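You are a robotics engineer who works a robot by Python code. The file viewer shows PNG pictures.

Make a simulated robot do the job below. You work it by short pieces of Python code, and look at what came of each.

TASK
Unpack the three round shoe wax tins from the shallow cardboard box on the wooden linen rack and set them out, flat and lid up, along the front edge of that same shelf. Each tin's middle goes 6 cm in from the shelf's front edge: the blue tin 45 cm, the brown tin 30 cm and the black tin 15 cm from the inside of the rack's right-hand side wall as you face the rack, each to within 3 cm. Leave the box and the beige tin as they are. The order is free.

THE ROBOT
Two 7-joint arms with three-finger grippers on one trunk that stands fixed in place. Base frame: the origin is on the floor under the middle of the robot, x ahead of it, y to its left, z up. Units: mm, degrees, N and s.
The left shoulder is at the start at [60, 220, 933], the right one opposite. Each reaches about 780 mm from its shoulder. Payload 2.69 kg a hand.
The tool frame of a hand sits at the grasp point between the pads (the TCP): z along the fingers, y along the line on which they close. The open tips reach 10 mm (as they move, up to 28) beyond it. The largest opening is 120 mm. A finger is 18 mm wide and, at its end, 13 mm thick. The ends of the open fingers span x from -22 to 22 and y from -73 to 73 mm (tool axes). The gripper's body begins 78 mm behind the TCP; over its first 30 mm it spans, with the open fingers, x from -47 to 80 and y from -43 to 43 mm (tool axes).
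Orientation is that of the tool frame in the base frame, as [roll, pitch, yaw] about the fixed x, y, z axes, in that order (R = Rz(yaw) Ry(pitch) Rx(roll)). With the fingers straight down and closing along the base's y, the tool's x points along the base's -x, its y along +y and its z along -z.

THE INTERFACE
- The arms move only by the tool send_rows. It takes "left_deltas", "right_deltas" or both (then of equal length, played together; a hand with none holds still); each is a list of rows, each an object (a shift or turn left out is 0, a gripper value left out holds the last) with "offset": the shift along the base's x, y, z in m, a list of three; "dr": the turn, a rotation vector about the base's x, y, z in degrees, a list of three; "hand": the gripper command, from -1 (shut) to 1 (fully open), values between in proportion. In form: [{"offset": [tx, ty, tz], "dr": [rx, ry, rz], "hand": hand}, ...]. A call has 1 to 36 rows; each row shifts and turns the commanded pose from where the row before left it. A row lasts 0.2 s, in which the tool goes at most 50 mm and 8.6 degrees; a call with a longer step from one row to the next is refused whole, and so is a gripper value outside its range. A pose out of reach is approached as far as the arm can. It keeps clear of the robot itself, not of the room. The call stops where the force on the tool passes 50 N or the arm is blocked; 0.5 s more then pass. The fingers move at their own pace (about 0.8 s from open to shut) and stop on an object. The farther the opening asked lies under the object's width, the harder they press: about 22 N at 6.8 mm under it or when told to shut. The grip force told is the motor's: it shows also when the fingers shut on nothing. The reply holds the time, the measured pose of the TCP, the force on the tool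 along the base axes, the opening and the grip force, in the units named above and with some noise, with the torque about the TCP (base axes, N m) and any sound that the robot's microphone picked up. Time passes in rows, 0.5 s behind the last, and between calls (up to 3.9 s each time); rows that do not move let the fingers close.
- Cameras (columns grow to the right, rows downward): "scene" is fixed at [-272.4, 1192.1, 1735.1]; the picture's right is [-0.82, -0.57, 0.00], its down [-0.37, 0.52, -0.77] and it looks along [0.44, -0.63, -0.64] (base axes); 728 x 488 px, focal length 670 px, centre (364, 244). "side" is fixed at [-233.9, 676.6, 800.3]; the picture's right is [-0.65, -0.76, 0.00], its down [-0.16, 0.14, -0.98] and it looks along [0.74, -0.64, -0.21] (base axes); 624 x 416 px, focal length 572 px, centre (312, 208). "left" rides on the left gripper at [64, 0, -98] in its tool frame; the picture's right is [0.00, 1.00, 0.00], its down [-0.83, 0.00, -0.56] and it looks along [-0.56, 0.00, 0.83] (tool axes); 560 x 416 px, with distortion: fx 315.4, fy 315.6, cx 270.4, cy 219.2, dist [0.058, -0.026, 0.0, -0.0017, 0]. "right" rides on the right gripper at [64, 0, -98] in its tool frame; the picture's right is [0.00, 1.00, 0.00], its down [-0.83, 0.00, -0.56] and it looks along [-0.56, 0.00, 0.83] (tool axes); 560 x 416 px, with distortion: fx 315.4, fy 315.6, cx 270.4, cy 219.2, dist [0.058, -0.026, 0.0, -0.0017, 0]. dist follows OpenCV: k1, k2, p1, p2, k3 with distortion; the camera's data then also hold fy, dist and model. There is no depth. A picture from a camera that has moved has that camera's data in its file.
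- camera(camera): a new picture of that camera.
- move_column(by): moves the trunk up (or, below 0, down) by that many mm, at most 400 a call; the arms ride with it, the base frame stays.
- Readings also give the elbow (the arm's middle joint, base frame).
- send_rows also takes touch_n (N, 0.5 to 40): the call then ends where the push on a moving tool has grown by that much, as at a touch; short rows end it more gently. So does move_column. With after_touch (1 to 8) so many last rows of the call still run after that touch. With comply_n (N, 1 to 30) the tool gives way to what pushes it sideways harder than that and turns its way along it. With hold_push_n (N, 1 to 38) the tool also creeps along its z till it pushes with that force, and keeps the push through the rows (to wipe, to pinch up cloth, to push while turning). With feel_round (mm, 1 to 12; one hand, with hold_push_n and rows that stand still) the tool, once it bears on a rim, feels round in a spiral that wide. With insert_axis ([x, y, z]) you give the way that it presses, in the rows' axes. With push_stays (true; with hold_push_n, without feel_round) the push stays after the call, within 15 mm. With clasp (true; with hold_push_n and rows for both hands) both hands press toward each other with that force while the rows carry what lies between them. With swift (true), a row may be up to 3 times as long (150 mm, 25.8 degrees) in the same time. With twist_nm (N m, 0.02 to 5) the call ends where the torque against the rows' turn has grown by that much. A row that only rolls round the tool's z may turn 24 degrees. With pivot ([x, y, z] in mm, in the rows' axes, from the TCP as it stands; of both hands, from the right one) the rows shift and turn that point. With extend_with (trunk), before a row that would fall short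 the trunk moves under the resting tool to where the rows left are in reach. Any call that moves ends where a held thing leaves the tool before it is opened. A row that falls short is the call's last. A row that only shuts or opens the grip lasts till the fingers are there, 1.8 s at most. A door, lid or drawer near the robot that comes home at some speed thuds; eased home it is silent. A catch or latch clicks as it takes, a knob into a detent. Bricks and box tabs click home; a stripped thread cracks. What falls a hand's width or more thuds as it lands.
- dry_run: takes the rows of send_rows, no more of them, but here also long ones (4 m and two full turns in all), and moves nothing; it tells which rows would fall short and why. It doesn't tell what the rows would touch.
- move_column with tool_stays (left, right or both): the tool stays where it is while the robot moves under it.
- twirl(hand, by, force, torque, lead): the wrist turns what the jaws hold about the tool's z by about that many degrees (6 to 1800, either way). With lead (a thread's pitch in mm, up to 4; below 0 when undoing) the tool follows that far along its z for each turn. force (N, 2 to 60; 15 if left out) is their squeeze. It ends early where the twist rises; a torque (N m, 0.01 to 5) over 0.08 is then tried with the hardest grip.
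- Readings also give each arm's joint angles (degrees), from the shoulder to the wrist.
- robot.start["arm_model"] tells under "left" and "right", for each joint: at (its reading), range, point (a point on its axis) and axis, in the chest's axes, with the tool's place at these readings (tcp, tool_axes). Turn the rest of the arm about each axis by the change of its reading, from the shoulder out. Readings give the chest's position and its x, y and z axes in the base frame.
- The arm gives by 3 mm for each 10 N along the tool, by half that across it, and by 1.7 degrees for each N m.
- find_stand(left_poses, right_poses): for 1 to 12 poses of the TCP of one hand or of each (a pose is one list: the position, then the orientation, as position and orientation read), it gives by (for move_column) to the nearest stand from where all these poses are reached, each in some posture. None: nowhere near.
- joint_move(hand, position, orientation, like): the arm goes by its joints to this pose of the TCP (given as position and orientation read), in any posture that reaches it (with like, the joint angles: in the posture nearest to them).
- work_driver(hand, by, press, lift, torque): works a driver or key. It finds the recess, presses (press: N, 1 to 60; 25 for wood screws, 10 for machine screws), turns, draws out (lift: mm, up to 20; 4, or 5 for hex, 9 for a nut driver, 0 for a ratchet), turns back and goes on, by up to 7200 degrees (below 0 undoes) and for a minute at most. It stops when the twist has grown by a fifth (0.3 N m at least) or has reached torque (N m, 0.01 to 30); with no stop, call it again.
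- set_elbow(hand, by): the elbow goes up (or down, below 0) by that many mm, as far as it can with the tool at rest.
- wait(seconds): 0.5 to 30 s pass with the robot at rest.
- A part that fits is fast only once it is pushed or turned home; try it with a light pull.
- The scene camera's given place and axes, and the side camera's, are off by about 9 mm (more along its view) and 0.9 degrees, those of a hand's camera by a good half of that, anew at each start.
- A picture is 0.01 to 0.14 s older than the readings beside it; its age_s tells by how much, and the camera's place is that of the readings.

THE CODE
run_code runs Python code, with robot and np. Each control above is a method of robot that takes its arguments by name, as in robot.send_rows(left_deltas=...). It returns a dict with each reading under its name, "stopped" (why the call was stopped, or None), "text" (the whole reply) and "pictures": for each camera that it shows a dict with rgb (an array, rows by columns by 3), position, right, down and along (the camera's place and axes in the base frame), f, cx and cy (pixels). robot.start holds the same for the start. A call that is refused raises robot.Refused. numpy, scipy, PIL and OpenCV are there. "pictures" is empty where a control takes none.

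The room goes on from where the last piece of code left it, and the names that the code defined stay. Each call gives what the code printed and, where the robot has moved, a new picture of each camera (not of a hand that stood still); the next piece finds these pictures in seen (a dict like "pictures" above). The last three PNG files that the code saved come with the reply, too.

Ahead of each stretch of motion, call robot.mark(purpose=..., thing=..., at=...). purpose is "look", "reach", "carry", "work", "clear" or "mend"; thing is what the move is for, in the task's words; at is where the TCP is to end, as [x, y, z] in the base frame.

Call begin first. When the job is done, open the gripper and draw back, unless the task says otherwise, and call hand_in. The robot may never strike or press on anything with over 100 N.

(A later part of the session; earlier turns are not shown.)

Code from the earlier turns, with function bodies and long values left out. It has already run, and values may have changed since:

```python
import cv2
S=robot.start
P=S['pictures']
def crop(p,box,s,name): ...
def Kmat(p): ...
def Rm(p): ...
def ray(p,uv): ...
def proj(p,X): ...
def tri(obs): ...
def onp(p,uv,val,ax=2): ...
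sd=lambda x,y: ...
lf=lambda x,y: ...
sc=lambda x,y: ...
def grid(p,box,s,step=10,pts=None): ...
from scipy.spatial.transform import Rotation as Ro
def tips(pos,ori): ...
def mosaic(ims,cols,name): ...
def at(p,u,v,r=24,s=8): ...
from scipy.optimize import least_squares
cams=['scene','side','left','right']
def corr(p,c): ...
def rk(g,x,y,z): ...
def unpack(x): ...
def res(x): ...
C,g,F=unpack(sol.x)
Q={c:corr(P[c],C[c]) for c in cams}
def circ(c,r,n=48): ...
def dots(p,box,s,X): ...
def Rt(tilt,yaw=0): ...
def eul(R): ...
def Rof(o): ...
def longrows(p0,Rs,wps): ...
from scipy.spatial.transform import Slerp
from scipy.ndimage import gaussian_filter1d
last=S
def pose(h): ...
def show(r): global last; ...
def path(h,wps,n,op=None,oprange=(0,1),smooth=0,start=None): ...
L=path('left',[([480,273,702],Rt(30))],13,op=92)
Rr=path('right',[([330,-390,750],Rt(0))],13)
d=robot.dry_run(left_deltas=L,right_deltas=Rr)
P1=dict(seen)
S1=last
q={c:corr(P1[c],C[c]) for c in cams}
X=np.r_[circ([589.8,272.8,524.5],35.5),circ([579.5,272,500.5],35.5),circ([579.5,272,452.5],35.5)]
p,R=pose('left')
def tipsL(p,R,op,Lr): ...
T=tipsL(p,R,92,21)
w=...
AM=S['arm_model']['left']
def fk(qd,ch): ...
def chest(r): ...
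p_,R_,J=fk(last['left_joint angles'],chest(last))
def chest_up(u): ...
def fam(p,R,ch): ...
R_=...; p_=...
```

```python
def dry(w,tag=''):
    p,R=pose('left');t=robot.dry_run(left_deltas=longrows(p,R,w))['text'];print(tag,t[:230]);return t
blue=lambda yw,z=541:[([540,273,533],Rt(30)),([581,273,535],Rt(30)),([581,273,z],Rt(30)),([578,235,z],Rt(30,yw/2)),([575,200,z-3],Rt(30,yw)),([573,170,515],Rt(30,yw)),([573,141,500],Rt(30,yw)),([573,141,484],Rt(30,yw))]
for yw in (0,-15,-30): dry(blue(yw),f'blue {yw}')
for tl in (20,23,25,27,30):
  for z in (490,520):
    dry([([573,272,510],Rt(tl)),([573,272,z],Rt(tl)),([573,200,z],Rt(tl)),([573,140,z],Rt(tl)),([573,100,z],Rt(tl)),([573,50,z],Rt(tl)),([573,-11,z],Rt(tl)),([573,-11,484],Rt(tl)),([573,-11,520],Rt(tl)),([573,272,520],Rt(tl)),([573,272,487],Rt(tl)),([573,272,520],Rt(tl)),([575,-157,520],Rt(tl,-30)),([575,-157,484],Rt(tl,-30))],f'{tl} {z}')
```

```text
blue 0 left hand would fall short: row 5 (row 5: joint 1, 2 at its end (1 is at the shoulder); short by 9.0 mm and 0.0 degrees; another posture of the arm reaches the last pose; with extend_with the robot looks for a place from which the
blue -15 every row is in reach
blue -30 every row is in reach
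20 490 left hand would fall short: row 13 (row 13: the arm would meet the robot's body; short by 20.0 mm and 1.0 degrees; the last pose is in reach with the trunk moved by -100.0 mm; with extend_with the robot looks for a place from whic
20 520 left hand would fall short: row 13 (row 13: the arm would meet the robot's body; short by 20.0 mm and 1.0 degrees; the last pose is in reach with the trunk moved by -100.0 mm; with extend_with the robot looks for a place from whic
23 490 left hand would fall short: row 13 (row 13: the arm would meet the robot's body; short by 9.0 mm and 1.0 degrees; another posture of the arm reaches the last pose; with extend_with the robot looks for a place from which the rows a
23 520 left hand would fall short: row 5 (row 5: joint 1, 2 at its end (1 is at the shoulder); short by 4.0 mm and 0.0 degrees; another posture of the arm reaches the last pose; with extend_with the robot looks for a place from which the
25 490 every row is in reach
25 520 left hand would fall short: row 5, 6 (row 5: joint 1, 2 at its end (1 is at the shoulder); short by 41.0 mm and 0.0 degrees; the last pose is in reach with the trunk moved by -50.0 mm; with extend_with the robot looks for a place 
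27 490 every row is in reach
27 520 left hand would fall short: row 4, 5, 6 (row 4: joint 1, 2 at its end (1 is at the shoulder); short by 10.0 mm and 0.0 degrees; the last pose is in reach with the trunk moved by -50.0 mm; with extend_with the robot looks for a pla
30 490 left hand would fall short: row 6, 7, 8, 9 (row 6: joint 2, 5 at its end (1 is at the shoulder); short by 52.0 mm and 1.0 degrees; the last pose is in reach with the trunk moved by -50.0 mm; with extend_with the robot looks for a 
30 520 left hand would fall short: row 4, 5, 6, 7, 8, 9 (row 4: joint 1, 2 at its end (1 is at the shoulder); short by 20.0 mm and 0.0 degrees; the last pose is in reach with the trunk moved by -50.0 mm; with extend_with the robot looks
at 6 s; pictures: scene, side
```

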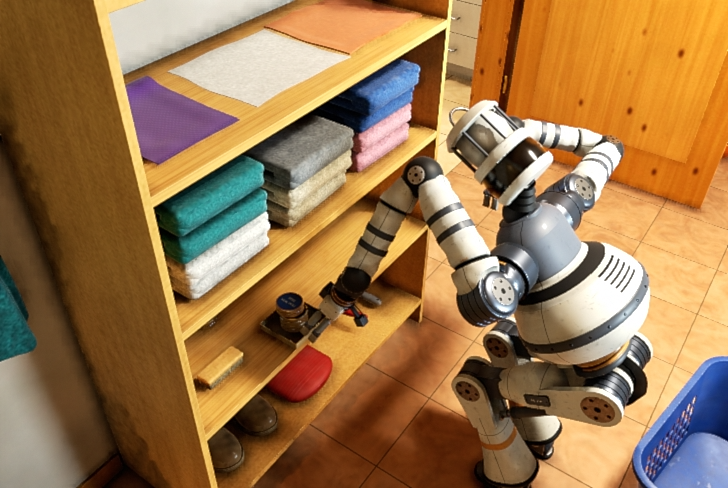

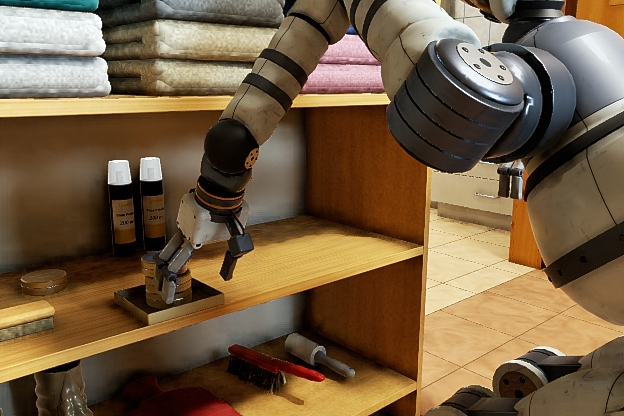

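```python
def full(tl,yw,z,xc=573,ywb=-20):
    w=blue(ywb)+[([555,145,530],Rt(29,ywb)),([555,200,540],Rt(27,ywb)),([560,272,540],Rt(tl)),([572,272,510],Rt(tl)),([572,272,z],Rt(tl)),([xc,140,z],Rt(tl,yw*.7)),([xc,60,z],Rt(tl,yw)),([573,20,502],Rt(tl,yw)),([573,-9,495],Rt(tl,yw)),([573,-9,484],Rt(tl,yw)),([560,0,525],Rt(tl,yw)),([560,272,525],Rt(27)),([573,272,487],Rt(27)),([573,272,520],Rt(27)),([565,-100,520],Rt(27,-25)),([575,-157,500],Rt(27,-30)),([575,-157,484],Rt(27,-30))]
    return w
for tl in (23,25,27):
  for yw in (-15,-25,-35):
    for z in (518,528):
      dry(full(tl,yw,z),f'{tl} {yw} {z}')
```

```text
23 -15 518 left hand would fall short: row 9, 10 (row 9: joint 1, 2 at its end (1 is at the shoulder); short by 11.0 mm and 0.0 degrees; the last pose is in reach with the trunk moved by -50.0 mm; with extend_with the robot looks for a place
23 -15 528 left hand would fall short: row 9, 10, 14, 15 (row 9: joint 1, 2 at its end (1 is at the shoulder); short by 11.0 mm and 0.0 degrees; the last pose is in reach with the trunk moved by -50.0 mm; with extend_with the robot looks for
23 -25 518 left hand would fall short: row 9, 10 (row 9: joint 1, 2 at its end (1 is at the shoulder); short by 11.0 mm and 0.0 degrees; the last pose is in reach with the trunk moved by -50.0 mm; with extend_with the robot looks for a place
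23 -25 528 left hand would fall short: row 9, 10, 15 (row 9: joint 1, 2 at its end (1 is at the shoulder); short by 11.0 mm and 0.0 degrees; the last pose is in reach with the trunk moved by -50.0 mm; with extend_with the robot looks for a p
23 -35 518 left hand would fall short: row 9, 10 (row 9: joint 1, 2 at its end (1 is at the shoulder); short by 11.0 mm and 0.0 degrees; the last pose is in reach with the trunk moved by -50.0 mm; with extend_with the robot looks for a place
23 -35 528 left hand would fall short: row 9, 10 (row 9: joint 1, 2 at its end (1 is at the shoulder); short by 11.0 mm and 0.0 degrees; the last pose is in reach with the trunk moved by -50.0 mm; with extend_with the robot looks for a place
25 -15 518 left hand would fall short: row 9, 10, 15 (row 9: joint 1, 2 at its end (1 is at the shoulder); short by 11.0 mm and 0.0 degrees; the last pose is in reach with the trunk moved by -50.0 mm; with extend_with the robot looks for a p
25 -15 528 left hand would fall short: row 9, 10, 14, 15 (row 9: joint 1, 2 at its end (1 is at the shoulder); short by 11.0 mm and 0.0 degrees; the last pose is in reach with the trunk moved by -50.0 mm; with extend_with the robot looks for
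25 -25 518 left hand would fall short: row 9, 10 (row 9: joint 1, 2 at its end (1 is at the shoulder); short by 11.0 mm and 0.0 degrees; the last pose is in reach with the trunk moved by -50.0 mm; with extend_with the robot looks for a place
25 -25 528 left hand would fall short: row 9, 10, 15 (row 9: joint 1, 2 at its end (1 is at the shoulder); short by 11.0 mm and 0.0 degrees; the last pose is in reach with the trunk moved by -50.0 mm; with extend_with the robot looks for a p
25 -35 518 left hand would fall short: row 9, 10 (row 9: joint 1, 2 at its end (1 is at the shoulder); short by 11.0 mm and 0.0 degrees; the last pose is in reach with the trunk moved by -50.0 mm; with extend_with the robot looks for a place
25 -35 528 left hand would fall short: row 9, 10 (row 9: joint 1, 2 at its end (1 is at the shoulder); short by 11.0 mm and 0.0 degrees; the last pose is in reach with the trunk moved by -50.0 mm; with extend_with the robot looks for a place
27 -15 518 left hand would fall short: row 9, 10, 15 (row 9: joint 1, 2 at its end (1 is at the shoulder); short by 11.0 mm and 0.0 degrees; the last pose is in reach with the trunk moved by -50.0 mm; with extend_with the robot looks for a p
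27 -15 528 left hand would fall short: row 9, 10, 14, 15 (row 9: joint 1, 2 at its end (1 is at the shoulder); short by 11.0 mm and 0.0 degrees; the last pose is in reach with the trunk moved by -50.0 mm; with extend_with the robot looks for
27 -25 518 left hand would fall short: row 9, 10 (row 9: joint 1, 2 at its end (1 is at the shoulder); short by 11.0 mm and 0.0 degrees; the last pose is in reach with the trunk moved by -50.0 mm; with extend_with the robot looks for a place
27 -25 528 left hand would fall short: row 9, 10, 14, 15 (row 9: joint 1, 2 at its end (1 is at the shoulder); short by 11.0 mm and 0.0 degrees; the last pose is in reach with the trunk moved by -50.0 mm; with extend_with the robot looks for
27 -35 518 left hand would fall short: row 9, 10 (row 9: joint 1, 2 at its end (1 is at the shoulder); short by 11.0 mm and 0.0 degrees; the last pose is in reach with the trunk moved by -50.0 mm; with extend_with the robot looks for a place
27 -35 528 left hand would fall short: row 9, 10, 15 (row 9: joint 1, 2 at its end (1 is at the shoulder); short by 11.0 mm and 0.0 degrees; the last pose is in reach with the trunk moved by -50.0 mm; with extend_with the robot looks for a p
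at 6 s; pictures: scene, side
```

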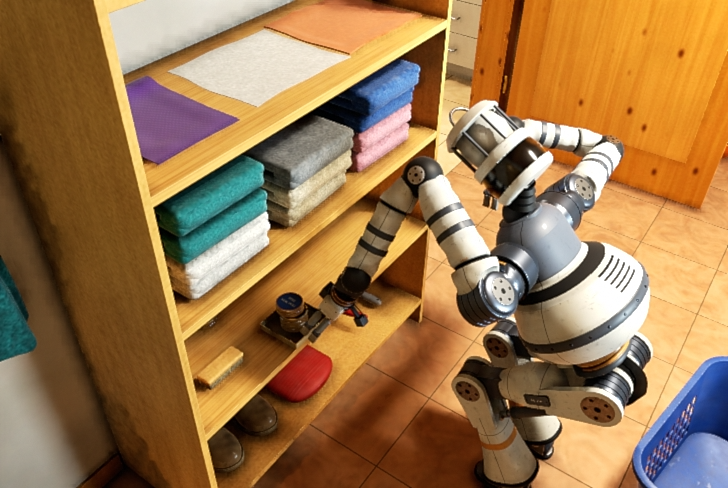

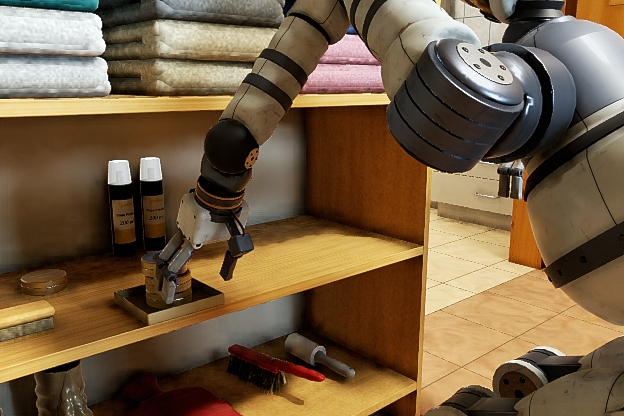

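```python
def j2max(p,R,ch):
    W=np.array(p)-220.3*R[:,2]
    s=least_squares(lambda x:fk([x[0],x[1],90,x[2],0,0,0],ch)[2][5]-W,[115,0,70.]);return s.x.round(0).tolist(),round(s.cost,1)
print('ref',j2max([575,-157,484],Rt(25,-30),chest_up(0)),j2max([575,-157,520],Rt(23,-30),chest_up(0)),j2max([575,-157,484],Rt(20,-30),chest_up(0)))
for u in (25,30,40):
    for tl in (27,30,33):
        print(u,tl,[j2max([572,-155,484],Rt(tl,yw),chest_up(u)) for yw in (-30,-40,-50)])
```

```text
ref ([117.0, -14.0, 50.0], np.float64(0.0)) ([122.0, -15.0, 50.0], np.float64(0.0)) ([118.0, -20.0, 39.0], np.float64(0.0))
25 27 [([111.0, -14.0, 51.0], np.float64(0.0)), ([112.0, -11.0, 51.0], np.float64(0.0)), ([112.0, -10.0, 50.0], np.float64(0.0))]
25 30 [([110.0, -11.0, 55.0], np.float64(0.0)), ([111.0, -9.0, 56.0], np.float64(0.0)), ([111.0, -8.0, 54.0], np.float64(0.0))]
25 33 [([109.0, -9.0, 60.0], np.float64(0.0)), ([110.0, -7.0, 60.0], np.float64(0.0)), ([110.0, -5.0, 59.0], np.float64(0.0))]
30 27 [([110.0, -14.0, 49.0], np.float64(0.0)), ([111.0, -12.0, 50.0], np.float64(0.0)), ([111.0, -11.0, 48.0], np.float64(0.0))]
30 30 [([109.0, -12.0, 54.0], np.float64(0.0)), ([110.0, -9.0, 55.0], np.float64(0.0)), ([110.0, -8.0, 53.0], np.float64(0.0))]
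30 33 [([108.0, -10.0, 58.0], np.float64(0.0)), ([109.0, -7.0, 59.0], np.float64(0.0)), ([109.0, -6.0, 57.0], np.float64(0.0))]
40 27 [([108.0, -15.0, 47.0], np.float64(0.0)), ([109.0, -13.0, 47.0], np.float64(0.0)), ([109.0, -12.0, 46.0], np.float64(0.0))]
40 30 [([107.0, -12.0, 52.0], np.float64(0.0)), ([108.0, -10.0, 52.0], np.float64(0.0)), ([108.0, -9.0, 51.0], np.float64(0.0))]
40 33 [([106.0, -10.0, 56.0], np.float64(0.0)), ([107.0, -8.0, 57.0], np.float64(0.0)), ([107.0, -6.0, 55.0], np.float64(0.0))]
at 6 s; pictures: none, as the robot has not moved
```

```python
robot.mark(purpose='reach',thing='blue tin',at=[581,272,535])
show(robot.move_column(by=35))
dry(blue(0),'blue0')
for tl in (25,27,30):
  for yw in (-15,-25):
    for z in (520,530):
      dry(full(tl,yw,z,568,-15),f'{tl} {yw} {z}')
```

```text
stopped None
  t 6.8
  left_position [480.5, 272.2, 560.5]
  left_orientation [-179.8, 27.2, 179.9]
  left_ft_force [1.0, 0.1, 0.7]
  left_wrist_torque [0.0, -0.01, 0.02]
  left_opening 92.1
  left_gripper_force 0.0
  left_joint angles [166.0, -23.5, -28.8, 125.0, 121.4, -39.5, -111.0]
  left_elbow [312.4, 118.5, 964.2]
  right_position [329.9, -390.7, 629.7]
  trunk travel left (down, up) [-186.0, 252.0]
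  chest position [64.5, -0.7, 829.4]
  chest axes [[0.7883, 0.0, -0.6153], [0.0, 1.0, 0.0], [0.6153, 0.0, 0.7883]]
blue0 left hand would fall short: row 8 (row 8: the arm would meet the robot's body; short by 8.0 mm and 0.0 degrees; another posture of the arm reaches the last pose; with extend_with the robot looks for a place from which the rows are
25 -15 520 left hand would fall short: row 24 (row 24: the arm would meet the robot's body; short by 6.0 mm and 1.0 degrees; the last pose is in reach with the trunk moved by -50.0 mm; with extend_with the robot looks for a place from which 
25 -15 530 left hand would fall short: row 24 (row 24: the arm would meet the robot's body; short by 6.0 mm and 1.0 degrees; the last pose is in reach with the trunk moved by -50.0 mm; with extend_with the robot looks for a place from which 
25 -25 520 left hand would fall short: row 24 (row 24: the arm would meet the robot's body; short by 6.0 mm and 1.0 degrees; the last pose is in reach with the trunk moved by -50.0 mm; with extend_with the robot looks for a place from which 
25 -25 530 left hand would fall short: row 24 (row 24: the arm would meet the robot's body; short by 6.0 mm and 1.0 degrees; the last pose is in reach with the trunk moved by -50.0 mm; with extend_with the robot looks for a place from which 
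27 -15 520 left hand would fall short: row 24 (row 24: the arm would meet the robot's body; short by 5.0 mm and 0.0 degrees; the last pose is in reach with the trunk moved by -50.0 mm; with extend_with the robot looks for a place from which 
27 -15 530 left hand would fall short: row 24 (row 24: the arm would meet the robot's body; short by 9.0 mm and 1.0 degrees; the last pose is in reach with the trunk moved by -50.0 mm; with extend_with the robot looks for a place from which 
27 -25 520 every row is in reach
27 -25 530 left hand would fall short: row 24 (row 24: the arm would meet the robot's body; short by 6.0 mm and 1.0 degrees; the last pose is in reach with the trunk moved by -50.0 mm; with extend_with the robot looks for a place from which 
30 -15 520 left hand would fall short: row 16, 17, 18, 19, 24 (row 16: joint 2, 5 at its end (1 is at the shoulder); short by 13.0 mm and 1.0 degrees; the last pose is in reach with the trunk moved by -50.0 mm; with extend_with the robot loo
30 -15 530 left hand would fall short: row 16, 17, 18, 19, 24 (row 16: joint 2, 5 at its end (1 is at the shoulder); short by 14.0 mm and 1.0 degrees; the last pose is in reach with the trunk moved by -50.0 mm; with extend_with the robot loo
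30 -25 520 left hand would fall short: row 17, 18, 24 (row 17: the arm would meet the robot's body; short by 6.0 mm and 0.0 degrees; the last pose is in reach with the trunk moved by -50.0 mm; with extend_with the robot looks for a place fro
30 -25 530 left hand would fall short: row 17, 18, 24 (row 17: the arm would meet the robot's body; short by 6.0 mm and 0.0 degrees; the last pose is in reach with the trunk moved by -50.0 mm; with extend_with the robot looks for a place fro
at 7 s; pictures: scene, right, left, side
```

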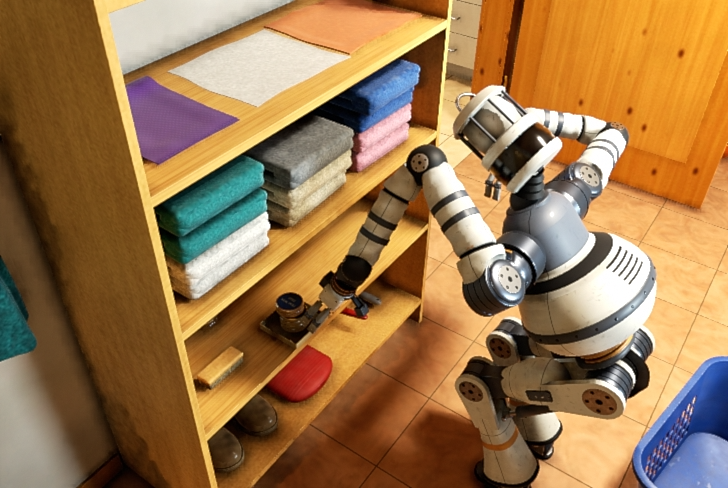

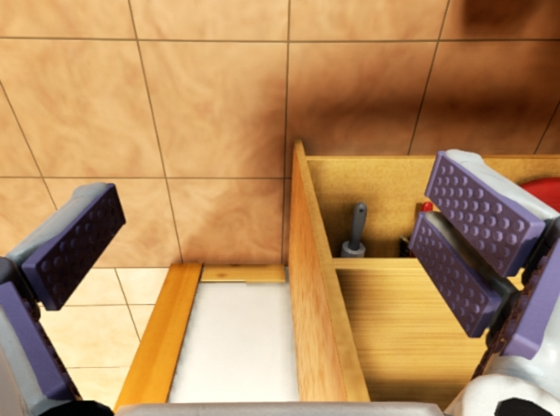

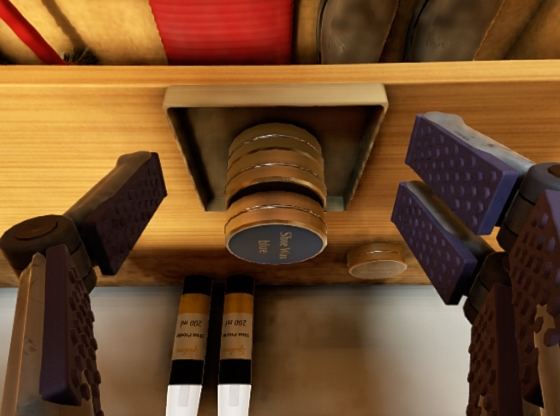

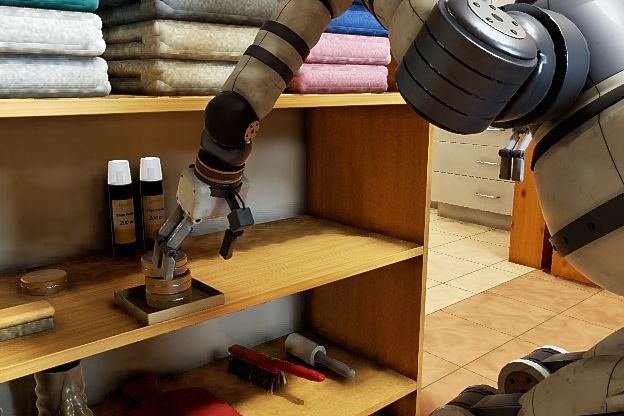

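```python
def go(rows,**k):
    d=robot.dry_run(left_deltas=rows)['text']
    if 'every row is in reach' not in d: print('NOT MOVED',d);return False
    show(robot.send_rows(left_deltas=rows,**k));return not last['stopped']
def Lof(op): return 28-(58-np.sqrt(58**2-(op/2-18)**2))
def clear():
    J=fk(last['left_joint angles'],chest(last))[2];A=J[5]+np.linspace(0,1,50)[:,None]*(J[4]-J[5])
    print('forearm axis to upper edge',np.hypot(A[:,0]-520,A[:,2]-760).min().round(0))
robot.mark(purpose='reach',thing='blue tin',at=[581,272.3,536])
go(path('left',[([555,272.3,548],Rt(30)),([581,272.3,536],Rt(30))],8,smooth=12));clear()
def look(sbox,X=None,lbox=(110,60,470,330)):
    q={c:corr(robot.camera(camera=c)['pictures'][c],C[c]) for c in ('side','left')}
    p,R=pose('left');op=last['left_opening'];T=tipsL(p,R,op,Lof(op))
    X=T if X is None else np.r_[X,T]
    dots(q['side'],sbox,8,X).save('a.png');dots(q['left'],lbox,3,X).save('b.png');return q
q=look((110,190,240,320),circ([589.5,272.3,524.5],35.5))
```

```text
stopped None
  t 8.9
  left_position [580.4, 273.5, 536.3]
  left_orientation [179.7, 29.6, 179.8]
  left_ft_force [-0.2, 0.0, 0.3]
  left_wrist_torque [-0.02, 0.0, 0.02]
  left_opening 92.1
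  left_gripper_force 0.1
  left_joint angles [158.9, -10.3, -20.1, 99.6, 111.1, -21.8, -102.8]
  left_elbow [338.8, 178.3, 946.4]
  right_position [329.9, -390.7, 629.8]
  left joints allow a turn about the tool's z of [60.0, -340.0]
  trunk travel left (down, up) [-186.0, 252.0]
  chest position [65.2, 0.8, 830.9]
  chest axes [[0.7889, 0.0, -0.6145], [0.0, 1.0, 0.0], [0.6145, 0.0, 0.7889]]
forearm axis to upper edge 57.0
at 9 s; pictures: scene, left, side, a.png, b.png
```

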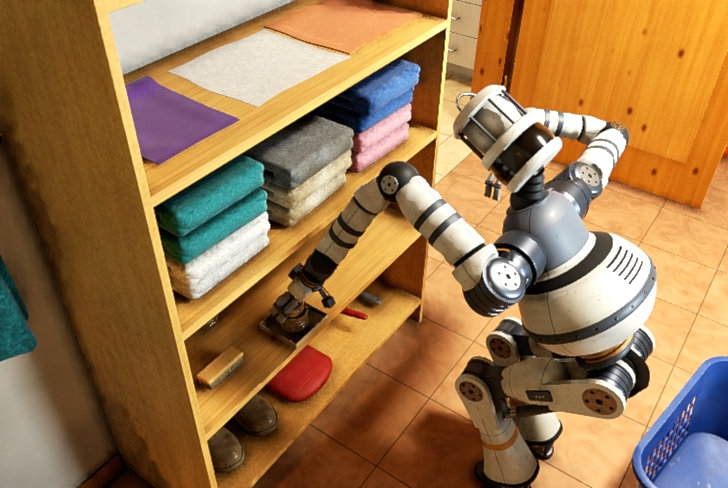

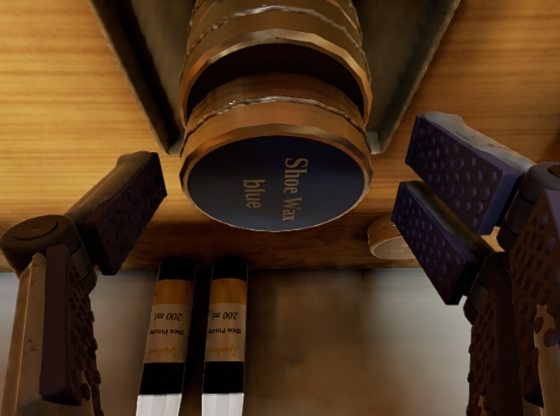

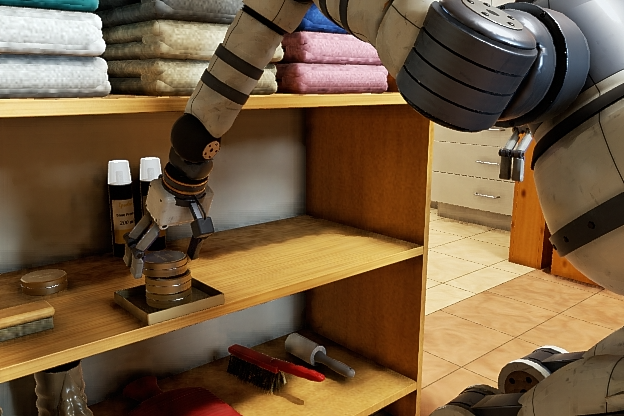

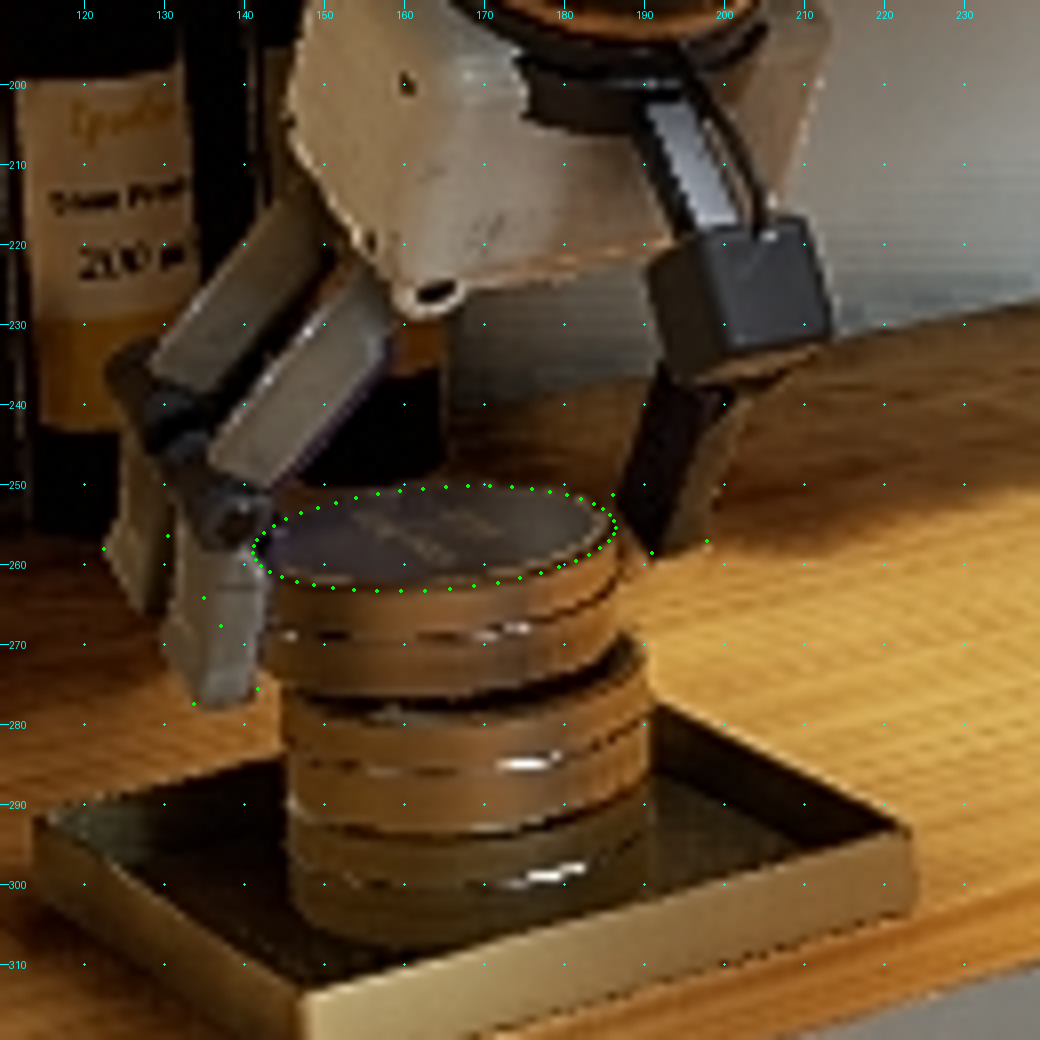

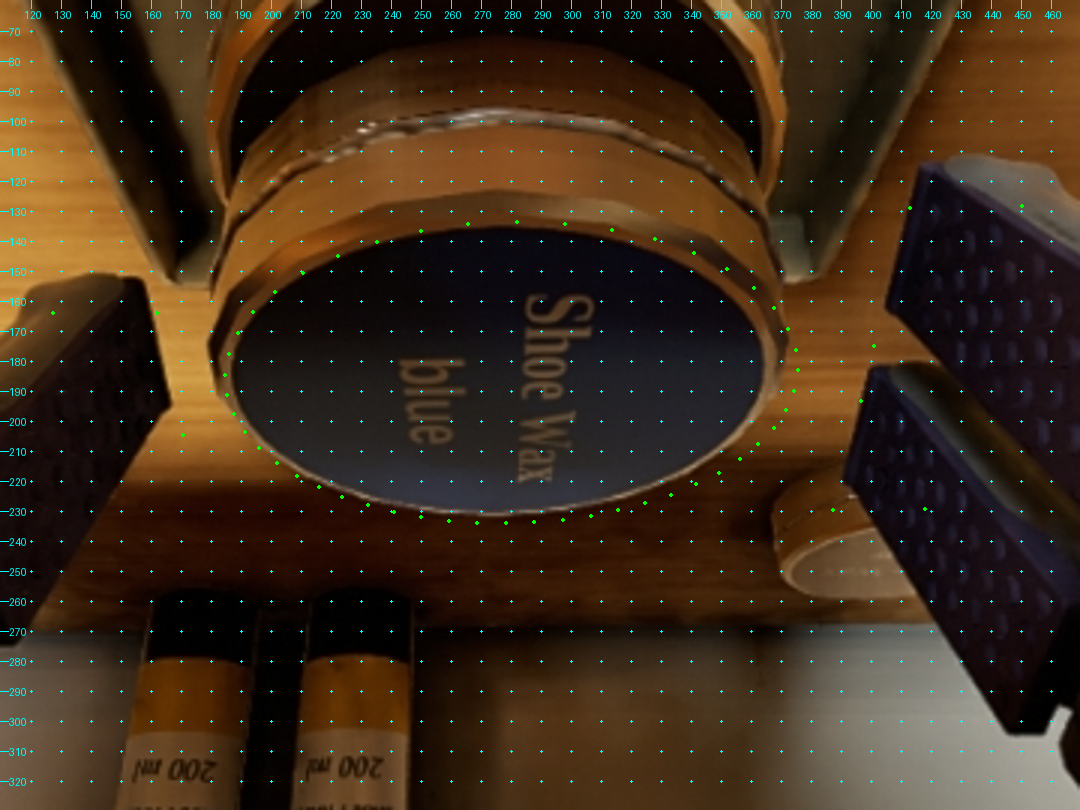

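```python
P3=dict(seen);S3=last
nom=dict(P['left']);a=np.arctan2(.5563,.831)
nom.update(position=np.array([64,0,-98.]),right=np.array([0,1.,0]),down=np.array([-np.cos(a),0,-np.sin(a)]),along=np.array([-np.sin(a),0,np.cos(a)]))
for Pk,Sk in ((P,S),(P1,S1),(P3,S3)):
    Rk=Rof(Sk['left_orientation']);print(Rk.T@(np.array(Pk['left']['position'])-Sk['left_position']),Rk.T@np.array(Pk['left']['along']))
def handcam(Sk,c,rgb=None,d=np.zeros(6)):
    k=corr(nom,c);R=Ro.from_rotvec(d[3:],degrees=True).as_matrix()@Rof(Sk['left_orientation']);k['position']=np.array(Sk['left_position'])+d[:3]+R@k['position']
    for n in('right','down','along'):k[n]=R@k[n]
    if rgb is not None:k['rgb']=rgb
    return k
f120=np.array([(474,122),(456.5,174),(448,194),(435.5,236),(106,164),(120,208)]);f92=np.array([(416,113.5),(404.5,162.5),(399,181.5),(390,221),(157,152.5),(166.5,195)])
b3=lambda x,y,y0:(110+x/3-.5,y0+y/3-.5)
lab={0:[lf(352,700),lf(722,690),lf(537,553),lf(537,838)],1:[b3(341,612,90),b3(653,607,90),b3(497,563,90),b3(497,654,90)],2:[b3(231,378,60),b3(763,375,60),b3(505,227,60),b3(492,513,60),b3(300,275,60),b3(700,277,60),b3(330,480,60),b3(670,474,60)]}
bx={0:{'bfl':lf(888,194),'bfr':lf(174,198),'bbl':lf(824,704),'beige':(371.3,328.3)},1:{'bfl':b3(866,174,90),'bfr':b3(125,178,90),'bbl':b3(722,462,90),'beige':b3(818,617,90)}}
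SS=[S,S1,S3]
def r2(x):
    c=x[:6];B=x[6:9];rl=x[9];L92=x[10];D=x[11:].reshape(3,6);r=list(c/np.array([3.5,3.5,5,.4,.4,.4]))+list((D/np.array([.6,.6,.6,.15,.15,.15])).ravel())+[(L92-21)/1.5]
    k=corr(nom,c)
    r+=list((proj(k,tipsL(np.zeros(3),np.eye(3),120,10)[2:8])-f120).ravel()/1.5)+list((proj(k,tipsL(np.zeros(3),np.eye(3),92.1,L92)[2:8])-f92).ravel()/1.5)
    for i in range(3):
        k=handcam(SS[i],c,d=D[i])
        for uv in lab[i]:
            o,v=ray(k,uv);X=o+v*(B[2]-o[2])/v[2];r.append((np.hypot(*(X-B)[:2])-rl)/.7)
        for n,uv in bx.get(i,{}).items(): r+=list((proj(k,F[n])[0]-uv)/2.5)
    return np.array(r)
s2=least_squares(r2,np.r_[C['left'],589.5,272,524.5,33,21,np.zeros(18)]);print(s2.x[:11].round(2),np.abs(s2.fun).max(),np.sqrt(np.diag(np.linalg.inv(s2.jac.T@s2.jac)))[:11].round(2))
CH=s2.x[:6];RL=s2.x[9]
```

```text
[ 61.93165576   1.56843643 -96.50564762] [-0.55434809 -0.00435275  0.83236246]
[ 63.71460795   1.91750566 -96.78487436] [-0.55680936 -0.00262678  0.83064325]
[ 65.22040502  -1.06103532 -95.94197711] [-0.55771518 -0.00312206  0.82999283]
[-4.4700e+00  5.1100e+00  1.1920e+01 -1.7000e-01 -0.0000e+00 -3.9000e-01
  5.9333e+02  2.7114e+02  5.2476e+02  3.3190e+01  2.0560e+01] 2.383028166173477 [0.57 0.42 0.35 0.17 0.21 0.15 1.32 0.48 0.76 0.35 0.51]
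at 9 s; pictures: none, as the robot has not moved
```

```python
robot.mark(purpose='reach',thing='blue tin',at=[581.5,271,536])
go([{'offset':[.001,-.002,0],'hand':80/60-1},{'hand':58/60-1},{},{}])
q=look((110,190,240,320),circ([589.5,271.3,524.5],35.5))
```

```text
stopped None
  t 10.2
  left_position [582.1, 270.7, 534.0]
  left_orientation [179.7, 29.6, 179.8]
  left_ft_force [-0.1, 0.3, -0.2]
  left_mean force [0.13, -0.14, 0.28]
  left_wrist_torque [0.02, -0.02, -0.01]
  left_opening 71.6
  left_gripper_force 21.5
  left_joint angles [158.7, -10.5, -20.0, 99.3, 111.2, -21.6, -102.6]
  left_elbow [342.8, 176.0, 944.8]
  right_position [329.9, -390.7, 629.8]
  left joints allow a turn about the tool's z of [60.0, -340.0]
  trunk travel left (down, up) [-186.0, 252.0]
  chest position [65.1, 0.8, 830.9]
  chest axes [[0.789, 0.0, -0.6144], [0.0, 1.0, 0.0], [0.6144, 0.0, 0.789]]
at 10 s; pictures: scene, left, side, a.png, b.png
```

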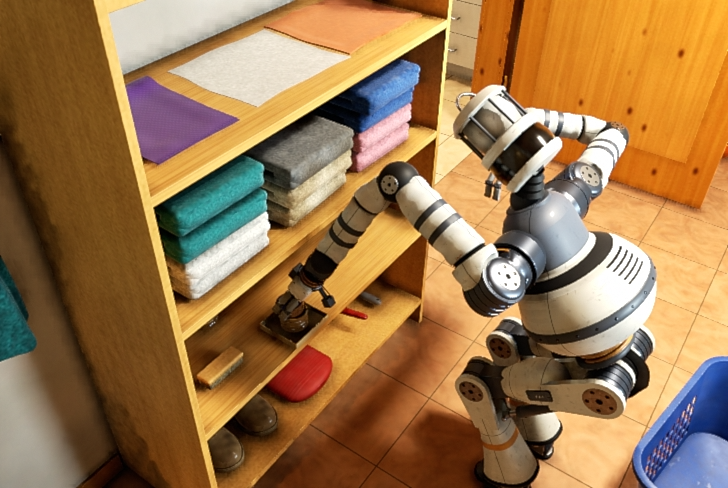

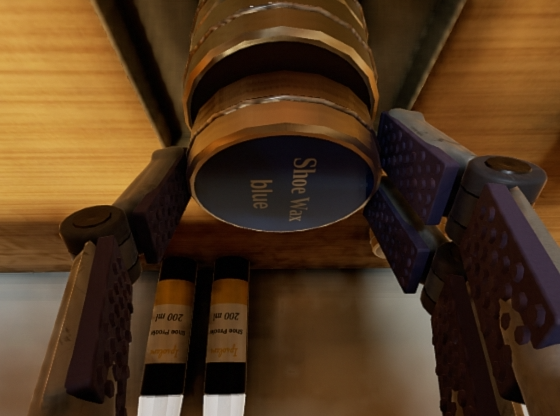

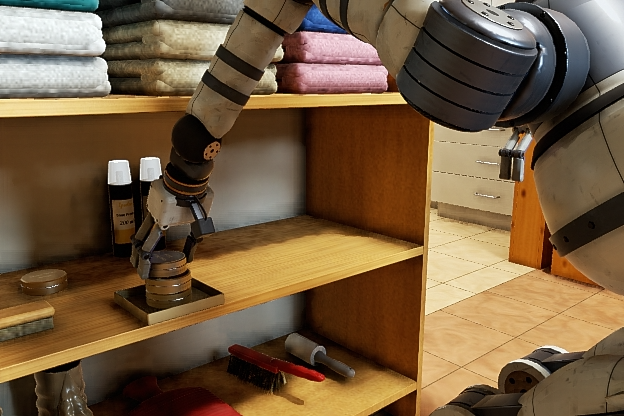

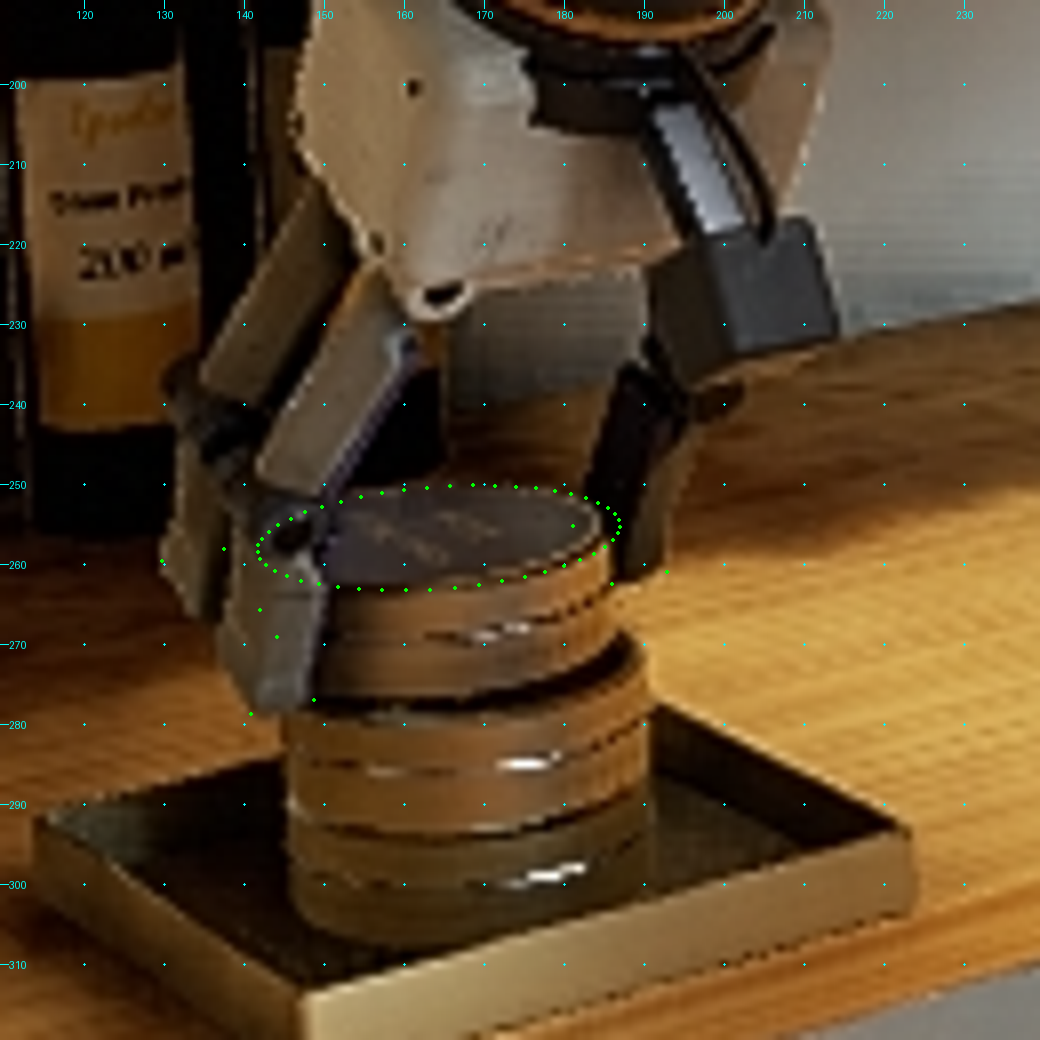

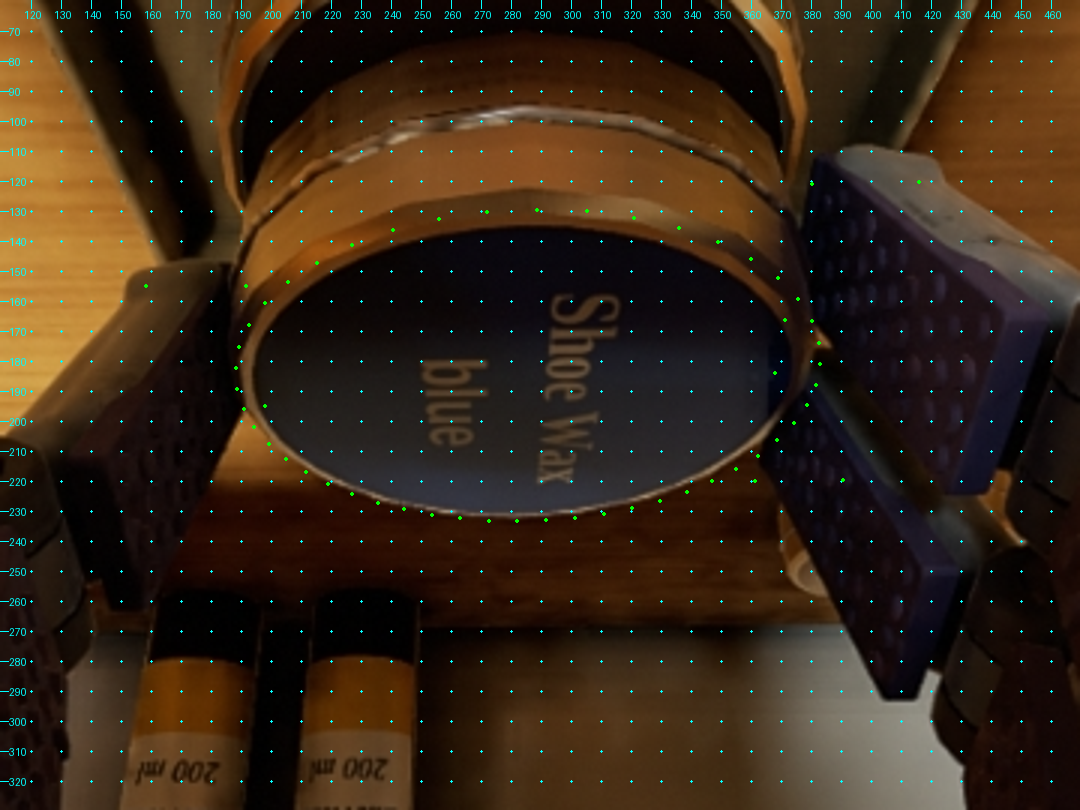

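```python
robot.mark(purpose='carry',thing='blue tin',at=[571.5,140,484])
rows=path('left',[([579,270,549],Rt(30)),([573,172,549],Rt(30,-12)),([571.5,140,522],Rt(30,-15)),([571.5,140,491],Rt(30,-15))],14,smooth=6)
print(path.X.round(0).tolist())
go(rows);clear()
q=look((140,180,290,320),circ([580,137.7,449.2],35.5))
```

```text
[[582.0, 271.0, 534.0], [582.0, 271.0, 536.0], [580.0, 270.0, 543.0], [579.0, 264.0, 548.0], [578.0, 250.0, 549.0], [577.0, 233.0, 549.0], [576.0, 213.0, 549.0], [574.0, 192.0, 549.0], [573.0, 172.0, 547.0], [572.0, 157.0, 536.0], [572.0, 144.0, 524.0], [572.0, 140.0, 511.0], [572.0, 140.0, 500.0], [572.0, 140.0, 493.0], [572.0, 140.0, 491.0]]
stopped None
  t 13.3
  left_position [568.3, 139.7, 492.7]
  left_orientation [-179.8, 30.3, 165.2]
  left_ft_force [0.9, -0.4, 0.2]
  left_wrist_torque [0.03, 0.03, -0.03]
  left_opening 71.6
  left_gripper_force 21.8
  left_joint angles [155.4, -16.5, -5.8, 98.5, 134.8, -17.8, -132.0]
  left_elbow [340.2, 138.8, 922.8]
  right_position [329.9, -390.7, 629.9]
  left joints allow a turn about the tool's z of [20.0, -340.0]
  trunk travel left (down, up) [-186.0, 252.0]
  chest position [65.1, 0.8, 831.1]
  chest axes [[0.7891, 0.0, -0.6142], [0.0, 1.0, 0.0], [0.6142, 0.0, 0.7891]]
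forearm axis to upper edge 80.0
at 13 s; pictures: scene, left, side, a.png, b.png
```

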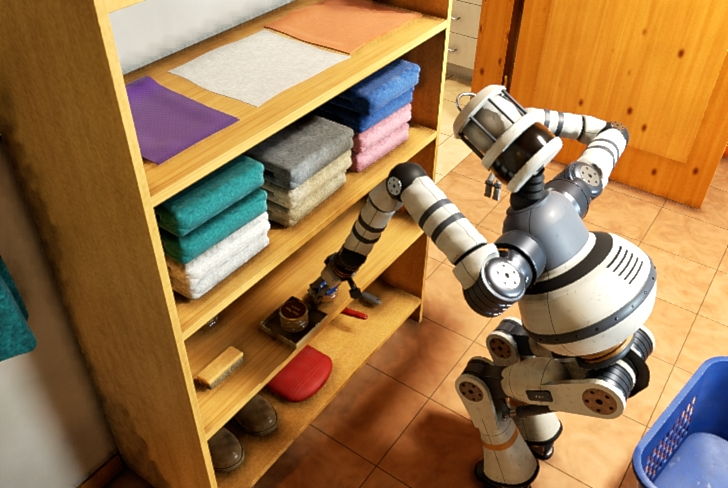

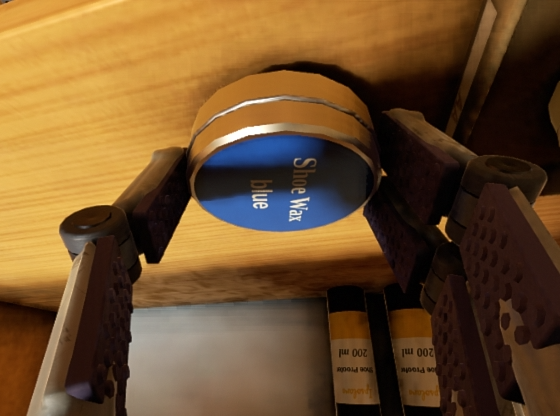

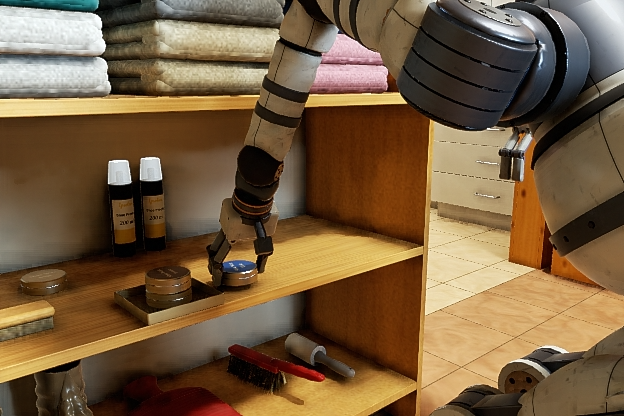

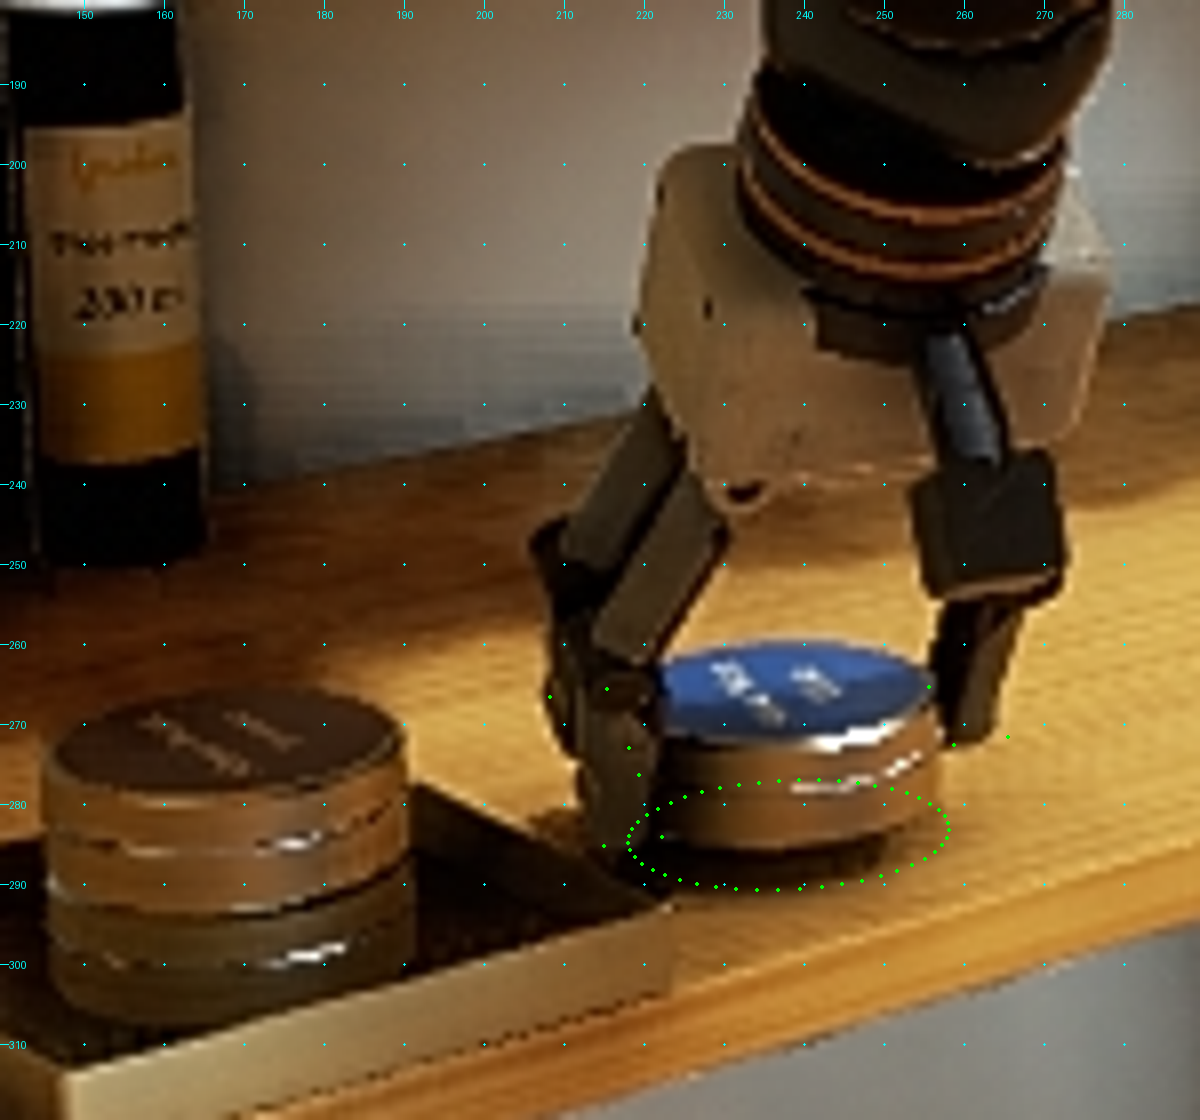

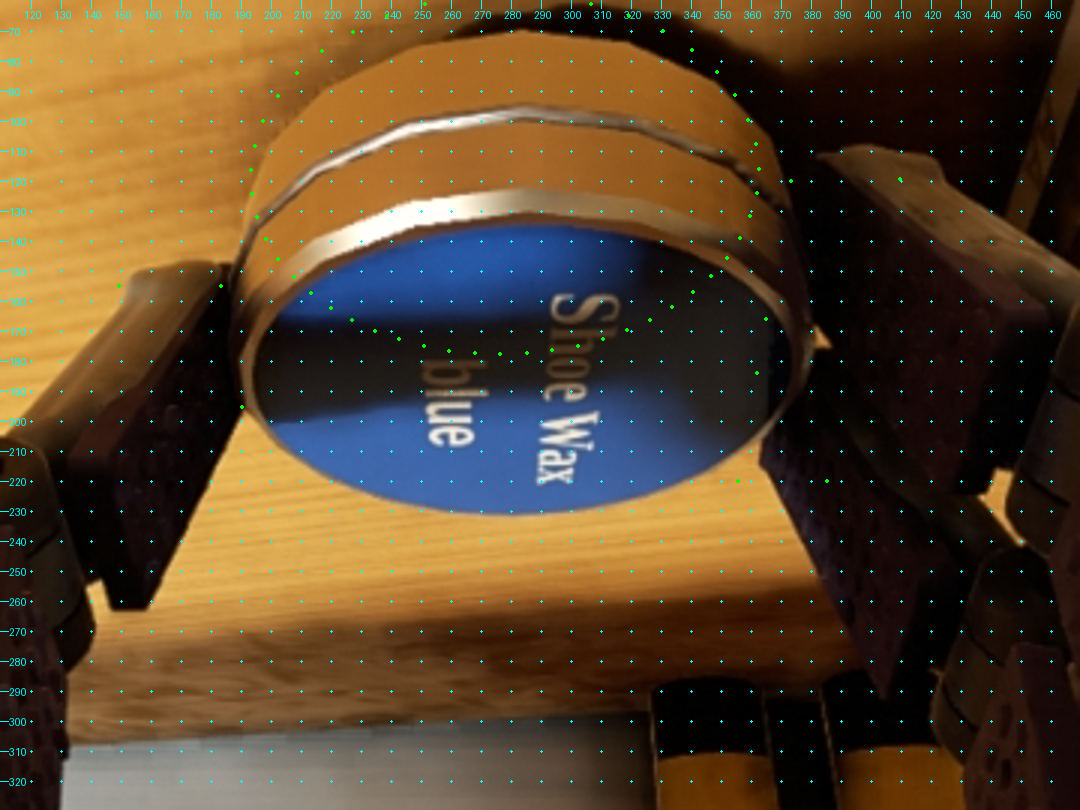

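```python
go([{'offset':[0,0,-.003]}]*2+[{'offset':[0,0,-.0012]}]*7,touch_n=3)
q=look((140,180,290,320),circ([580,137.7,449.2],35.5))
```

```text
stopped stopped in row 8 (left hand): the force on the tool changed by as much as was asked; the commanded pose now lies on the row's line, as far along as the tool got
  t 15.4
  left_position [571.0, 139.8, 484.1]
  left_orientation [-179.8, 30.3, 165.2]
  left_ft_force [0.2, 0.8, -0.9]
  left_wrist_torque [0.02, 0.0, 0.0]
  left_opening 71.6
  left_gripper_force 21.9
  left_joint angles [153.5, -17.4, -6.8, 97.3, 135.5, -18.4, -131.7]
  left_elbow [341.2, 133.7, 914.9]
  right_position [329.9, -390.7, 629.7]
  left joints allow a turn about the tool's z of [20.0, -340.0]
  trunk travel left (down, up) [-186.0, 252.0]
  chest position [65.1, 0.8, 831.1]
  chest axes [[0.7891, 0.0, -0.6143], [0.0, 1.0, 0.0], [0.6143, 0.0, 0.7891]]
  stopped in row 8 (left hand) the force on the tool changed by as much as was asked; the commanded pose now lies on the row's line, as far along as the tool got
at 15 s; pictures: scene, left, side, a.png, b.png
```

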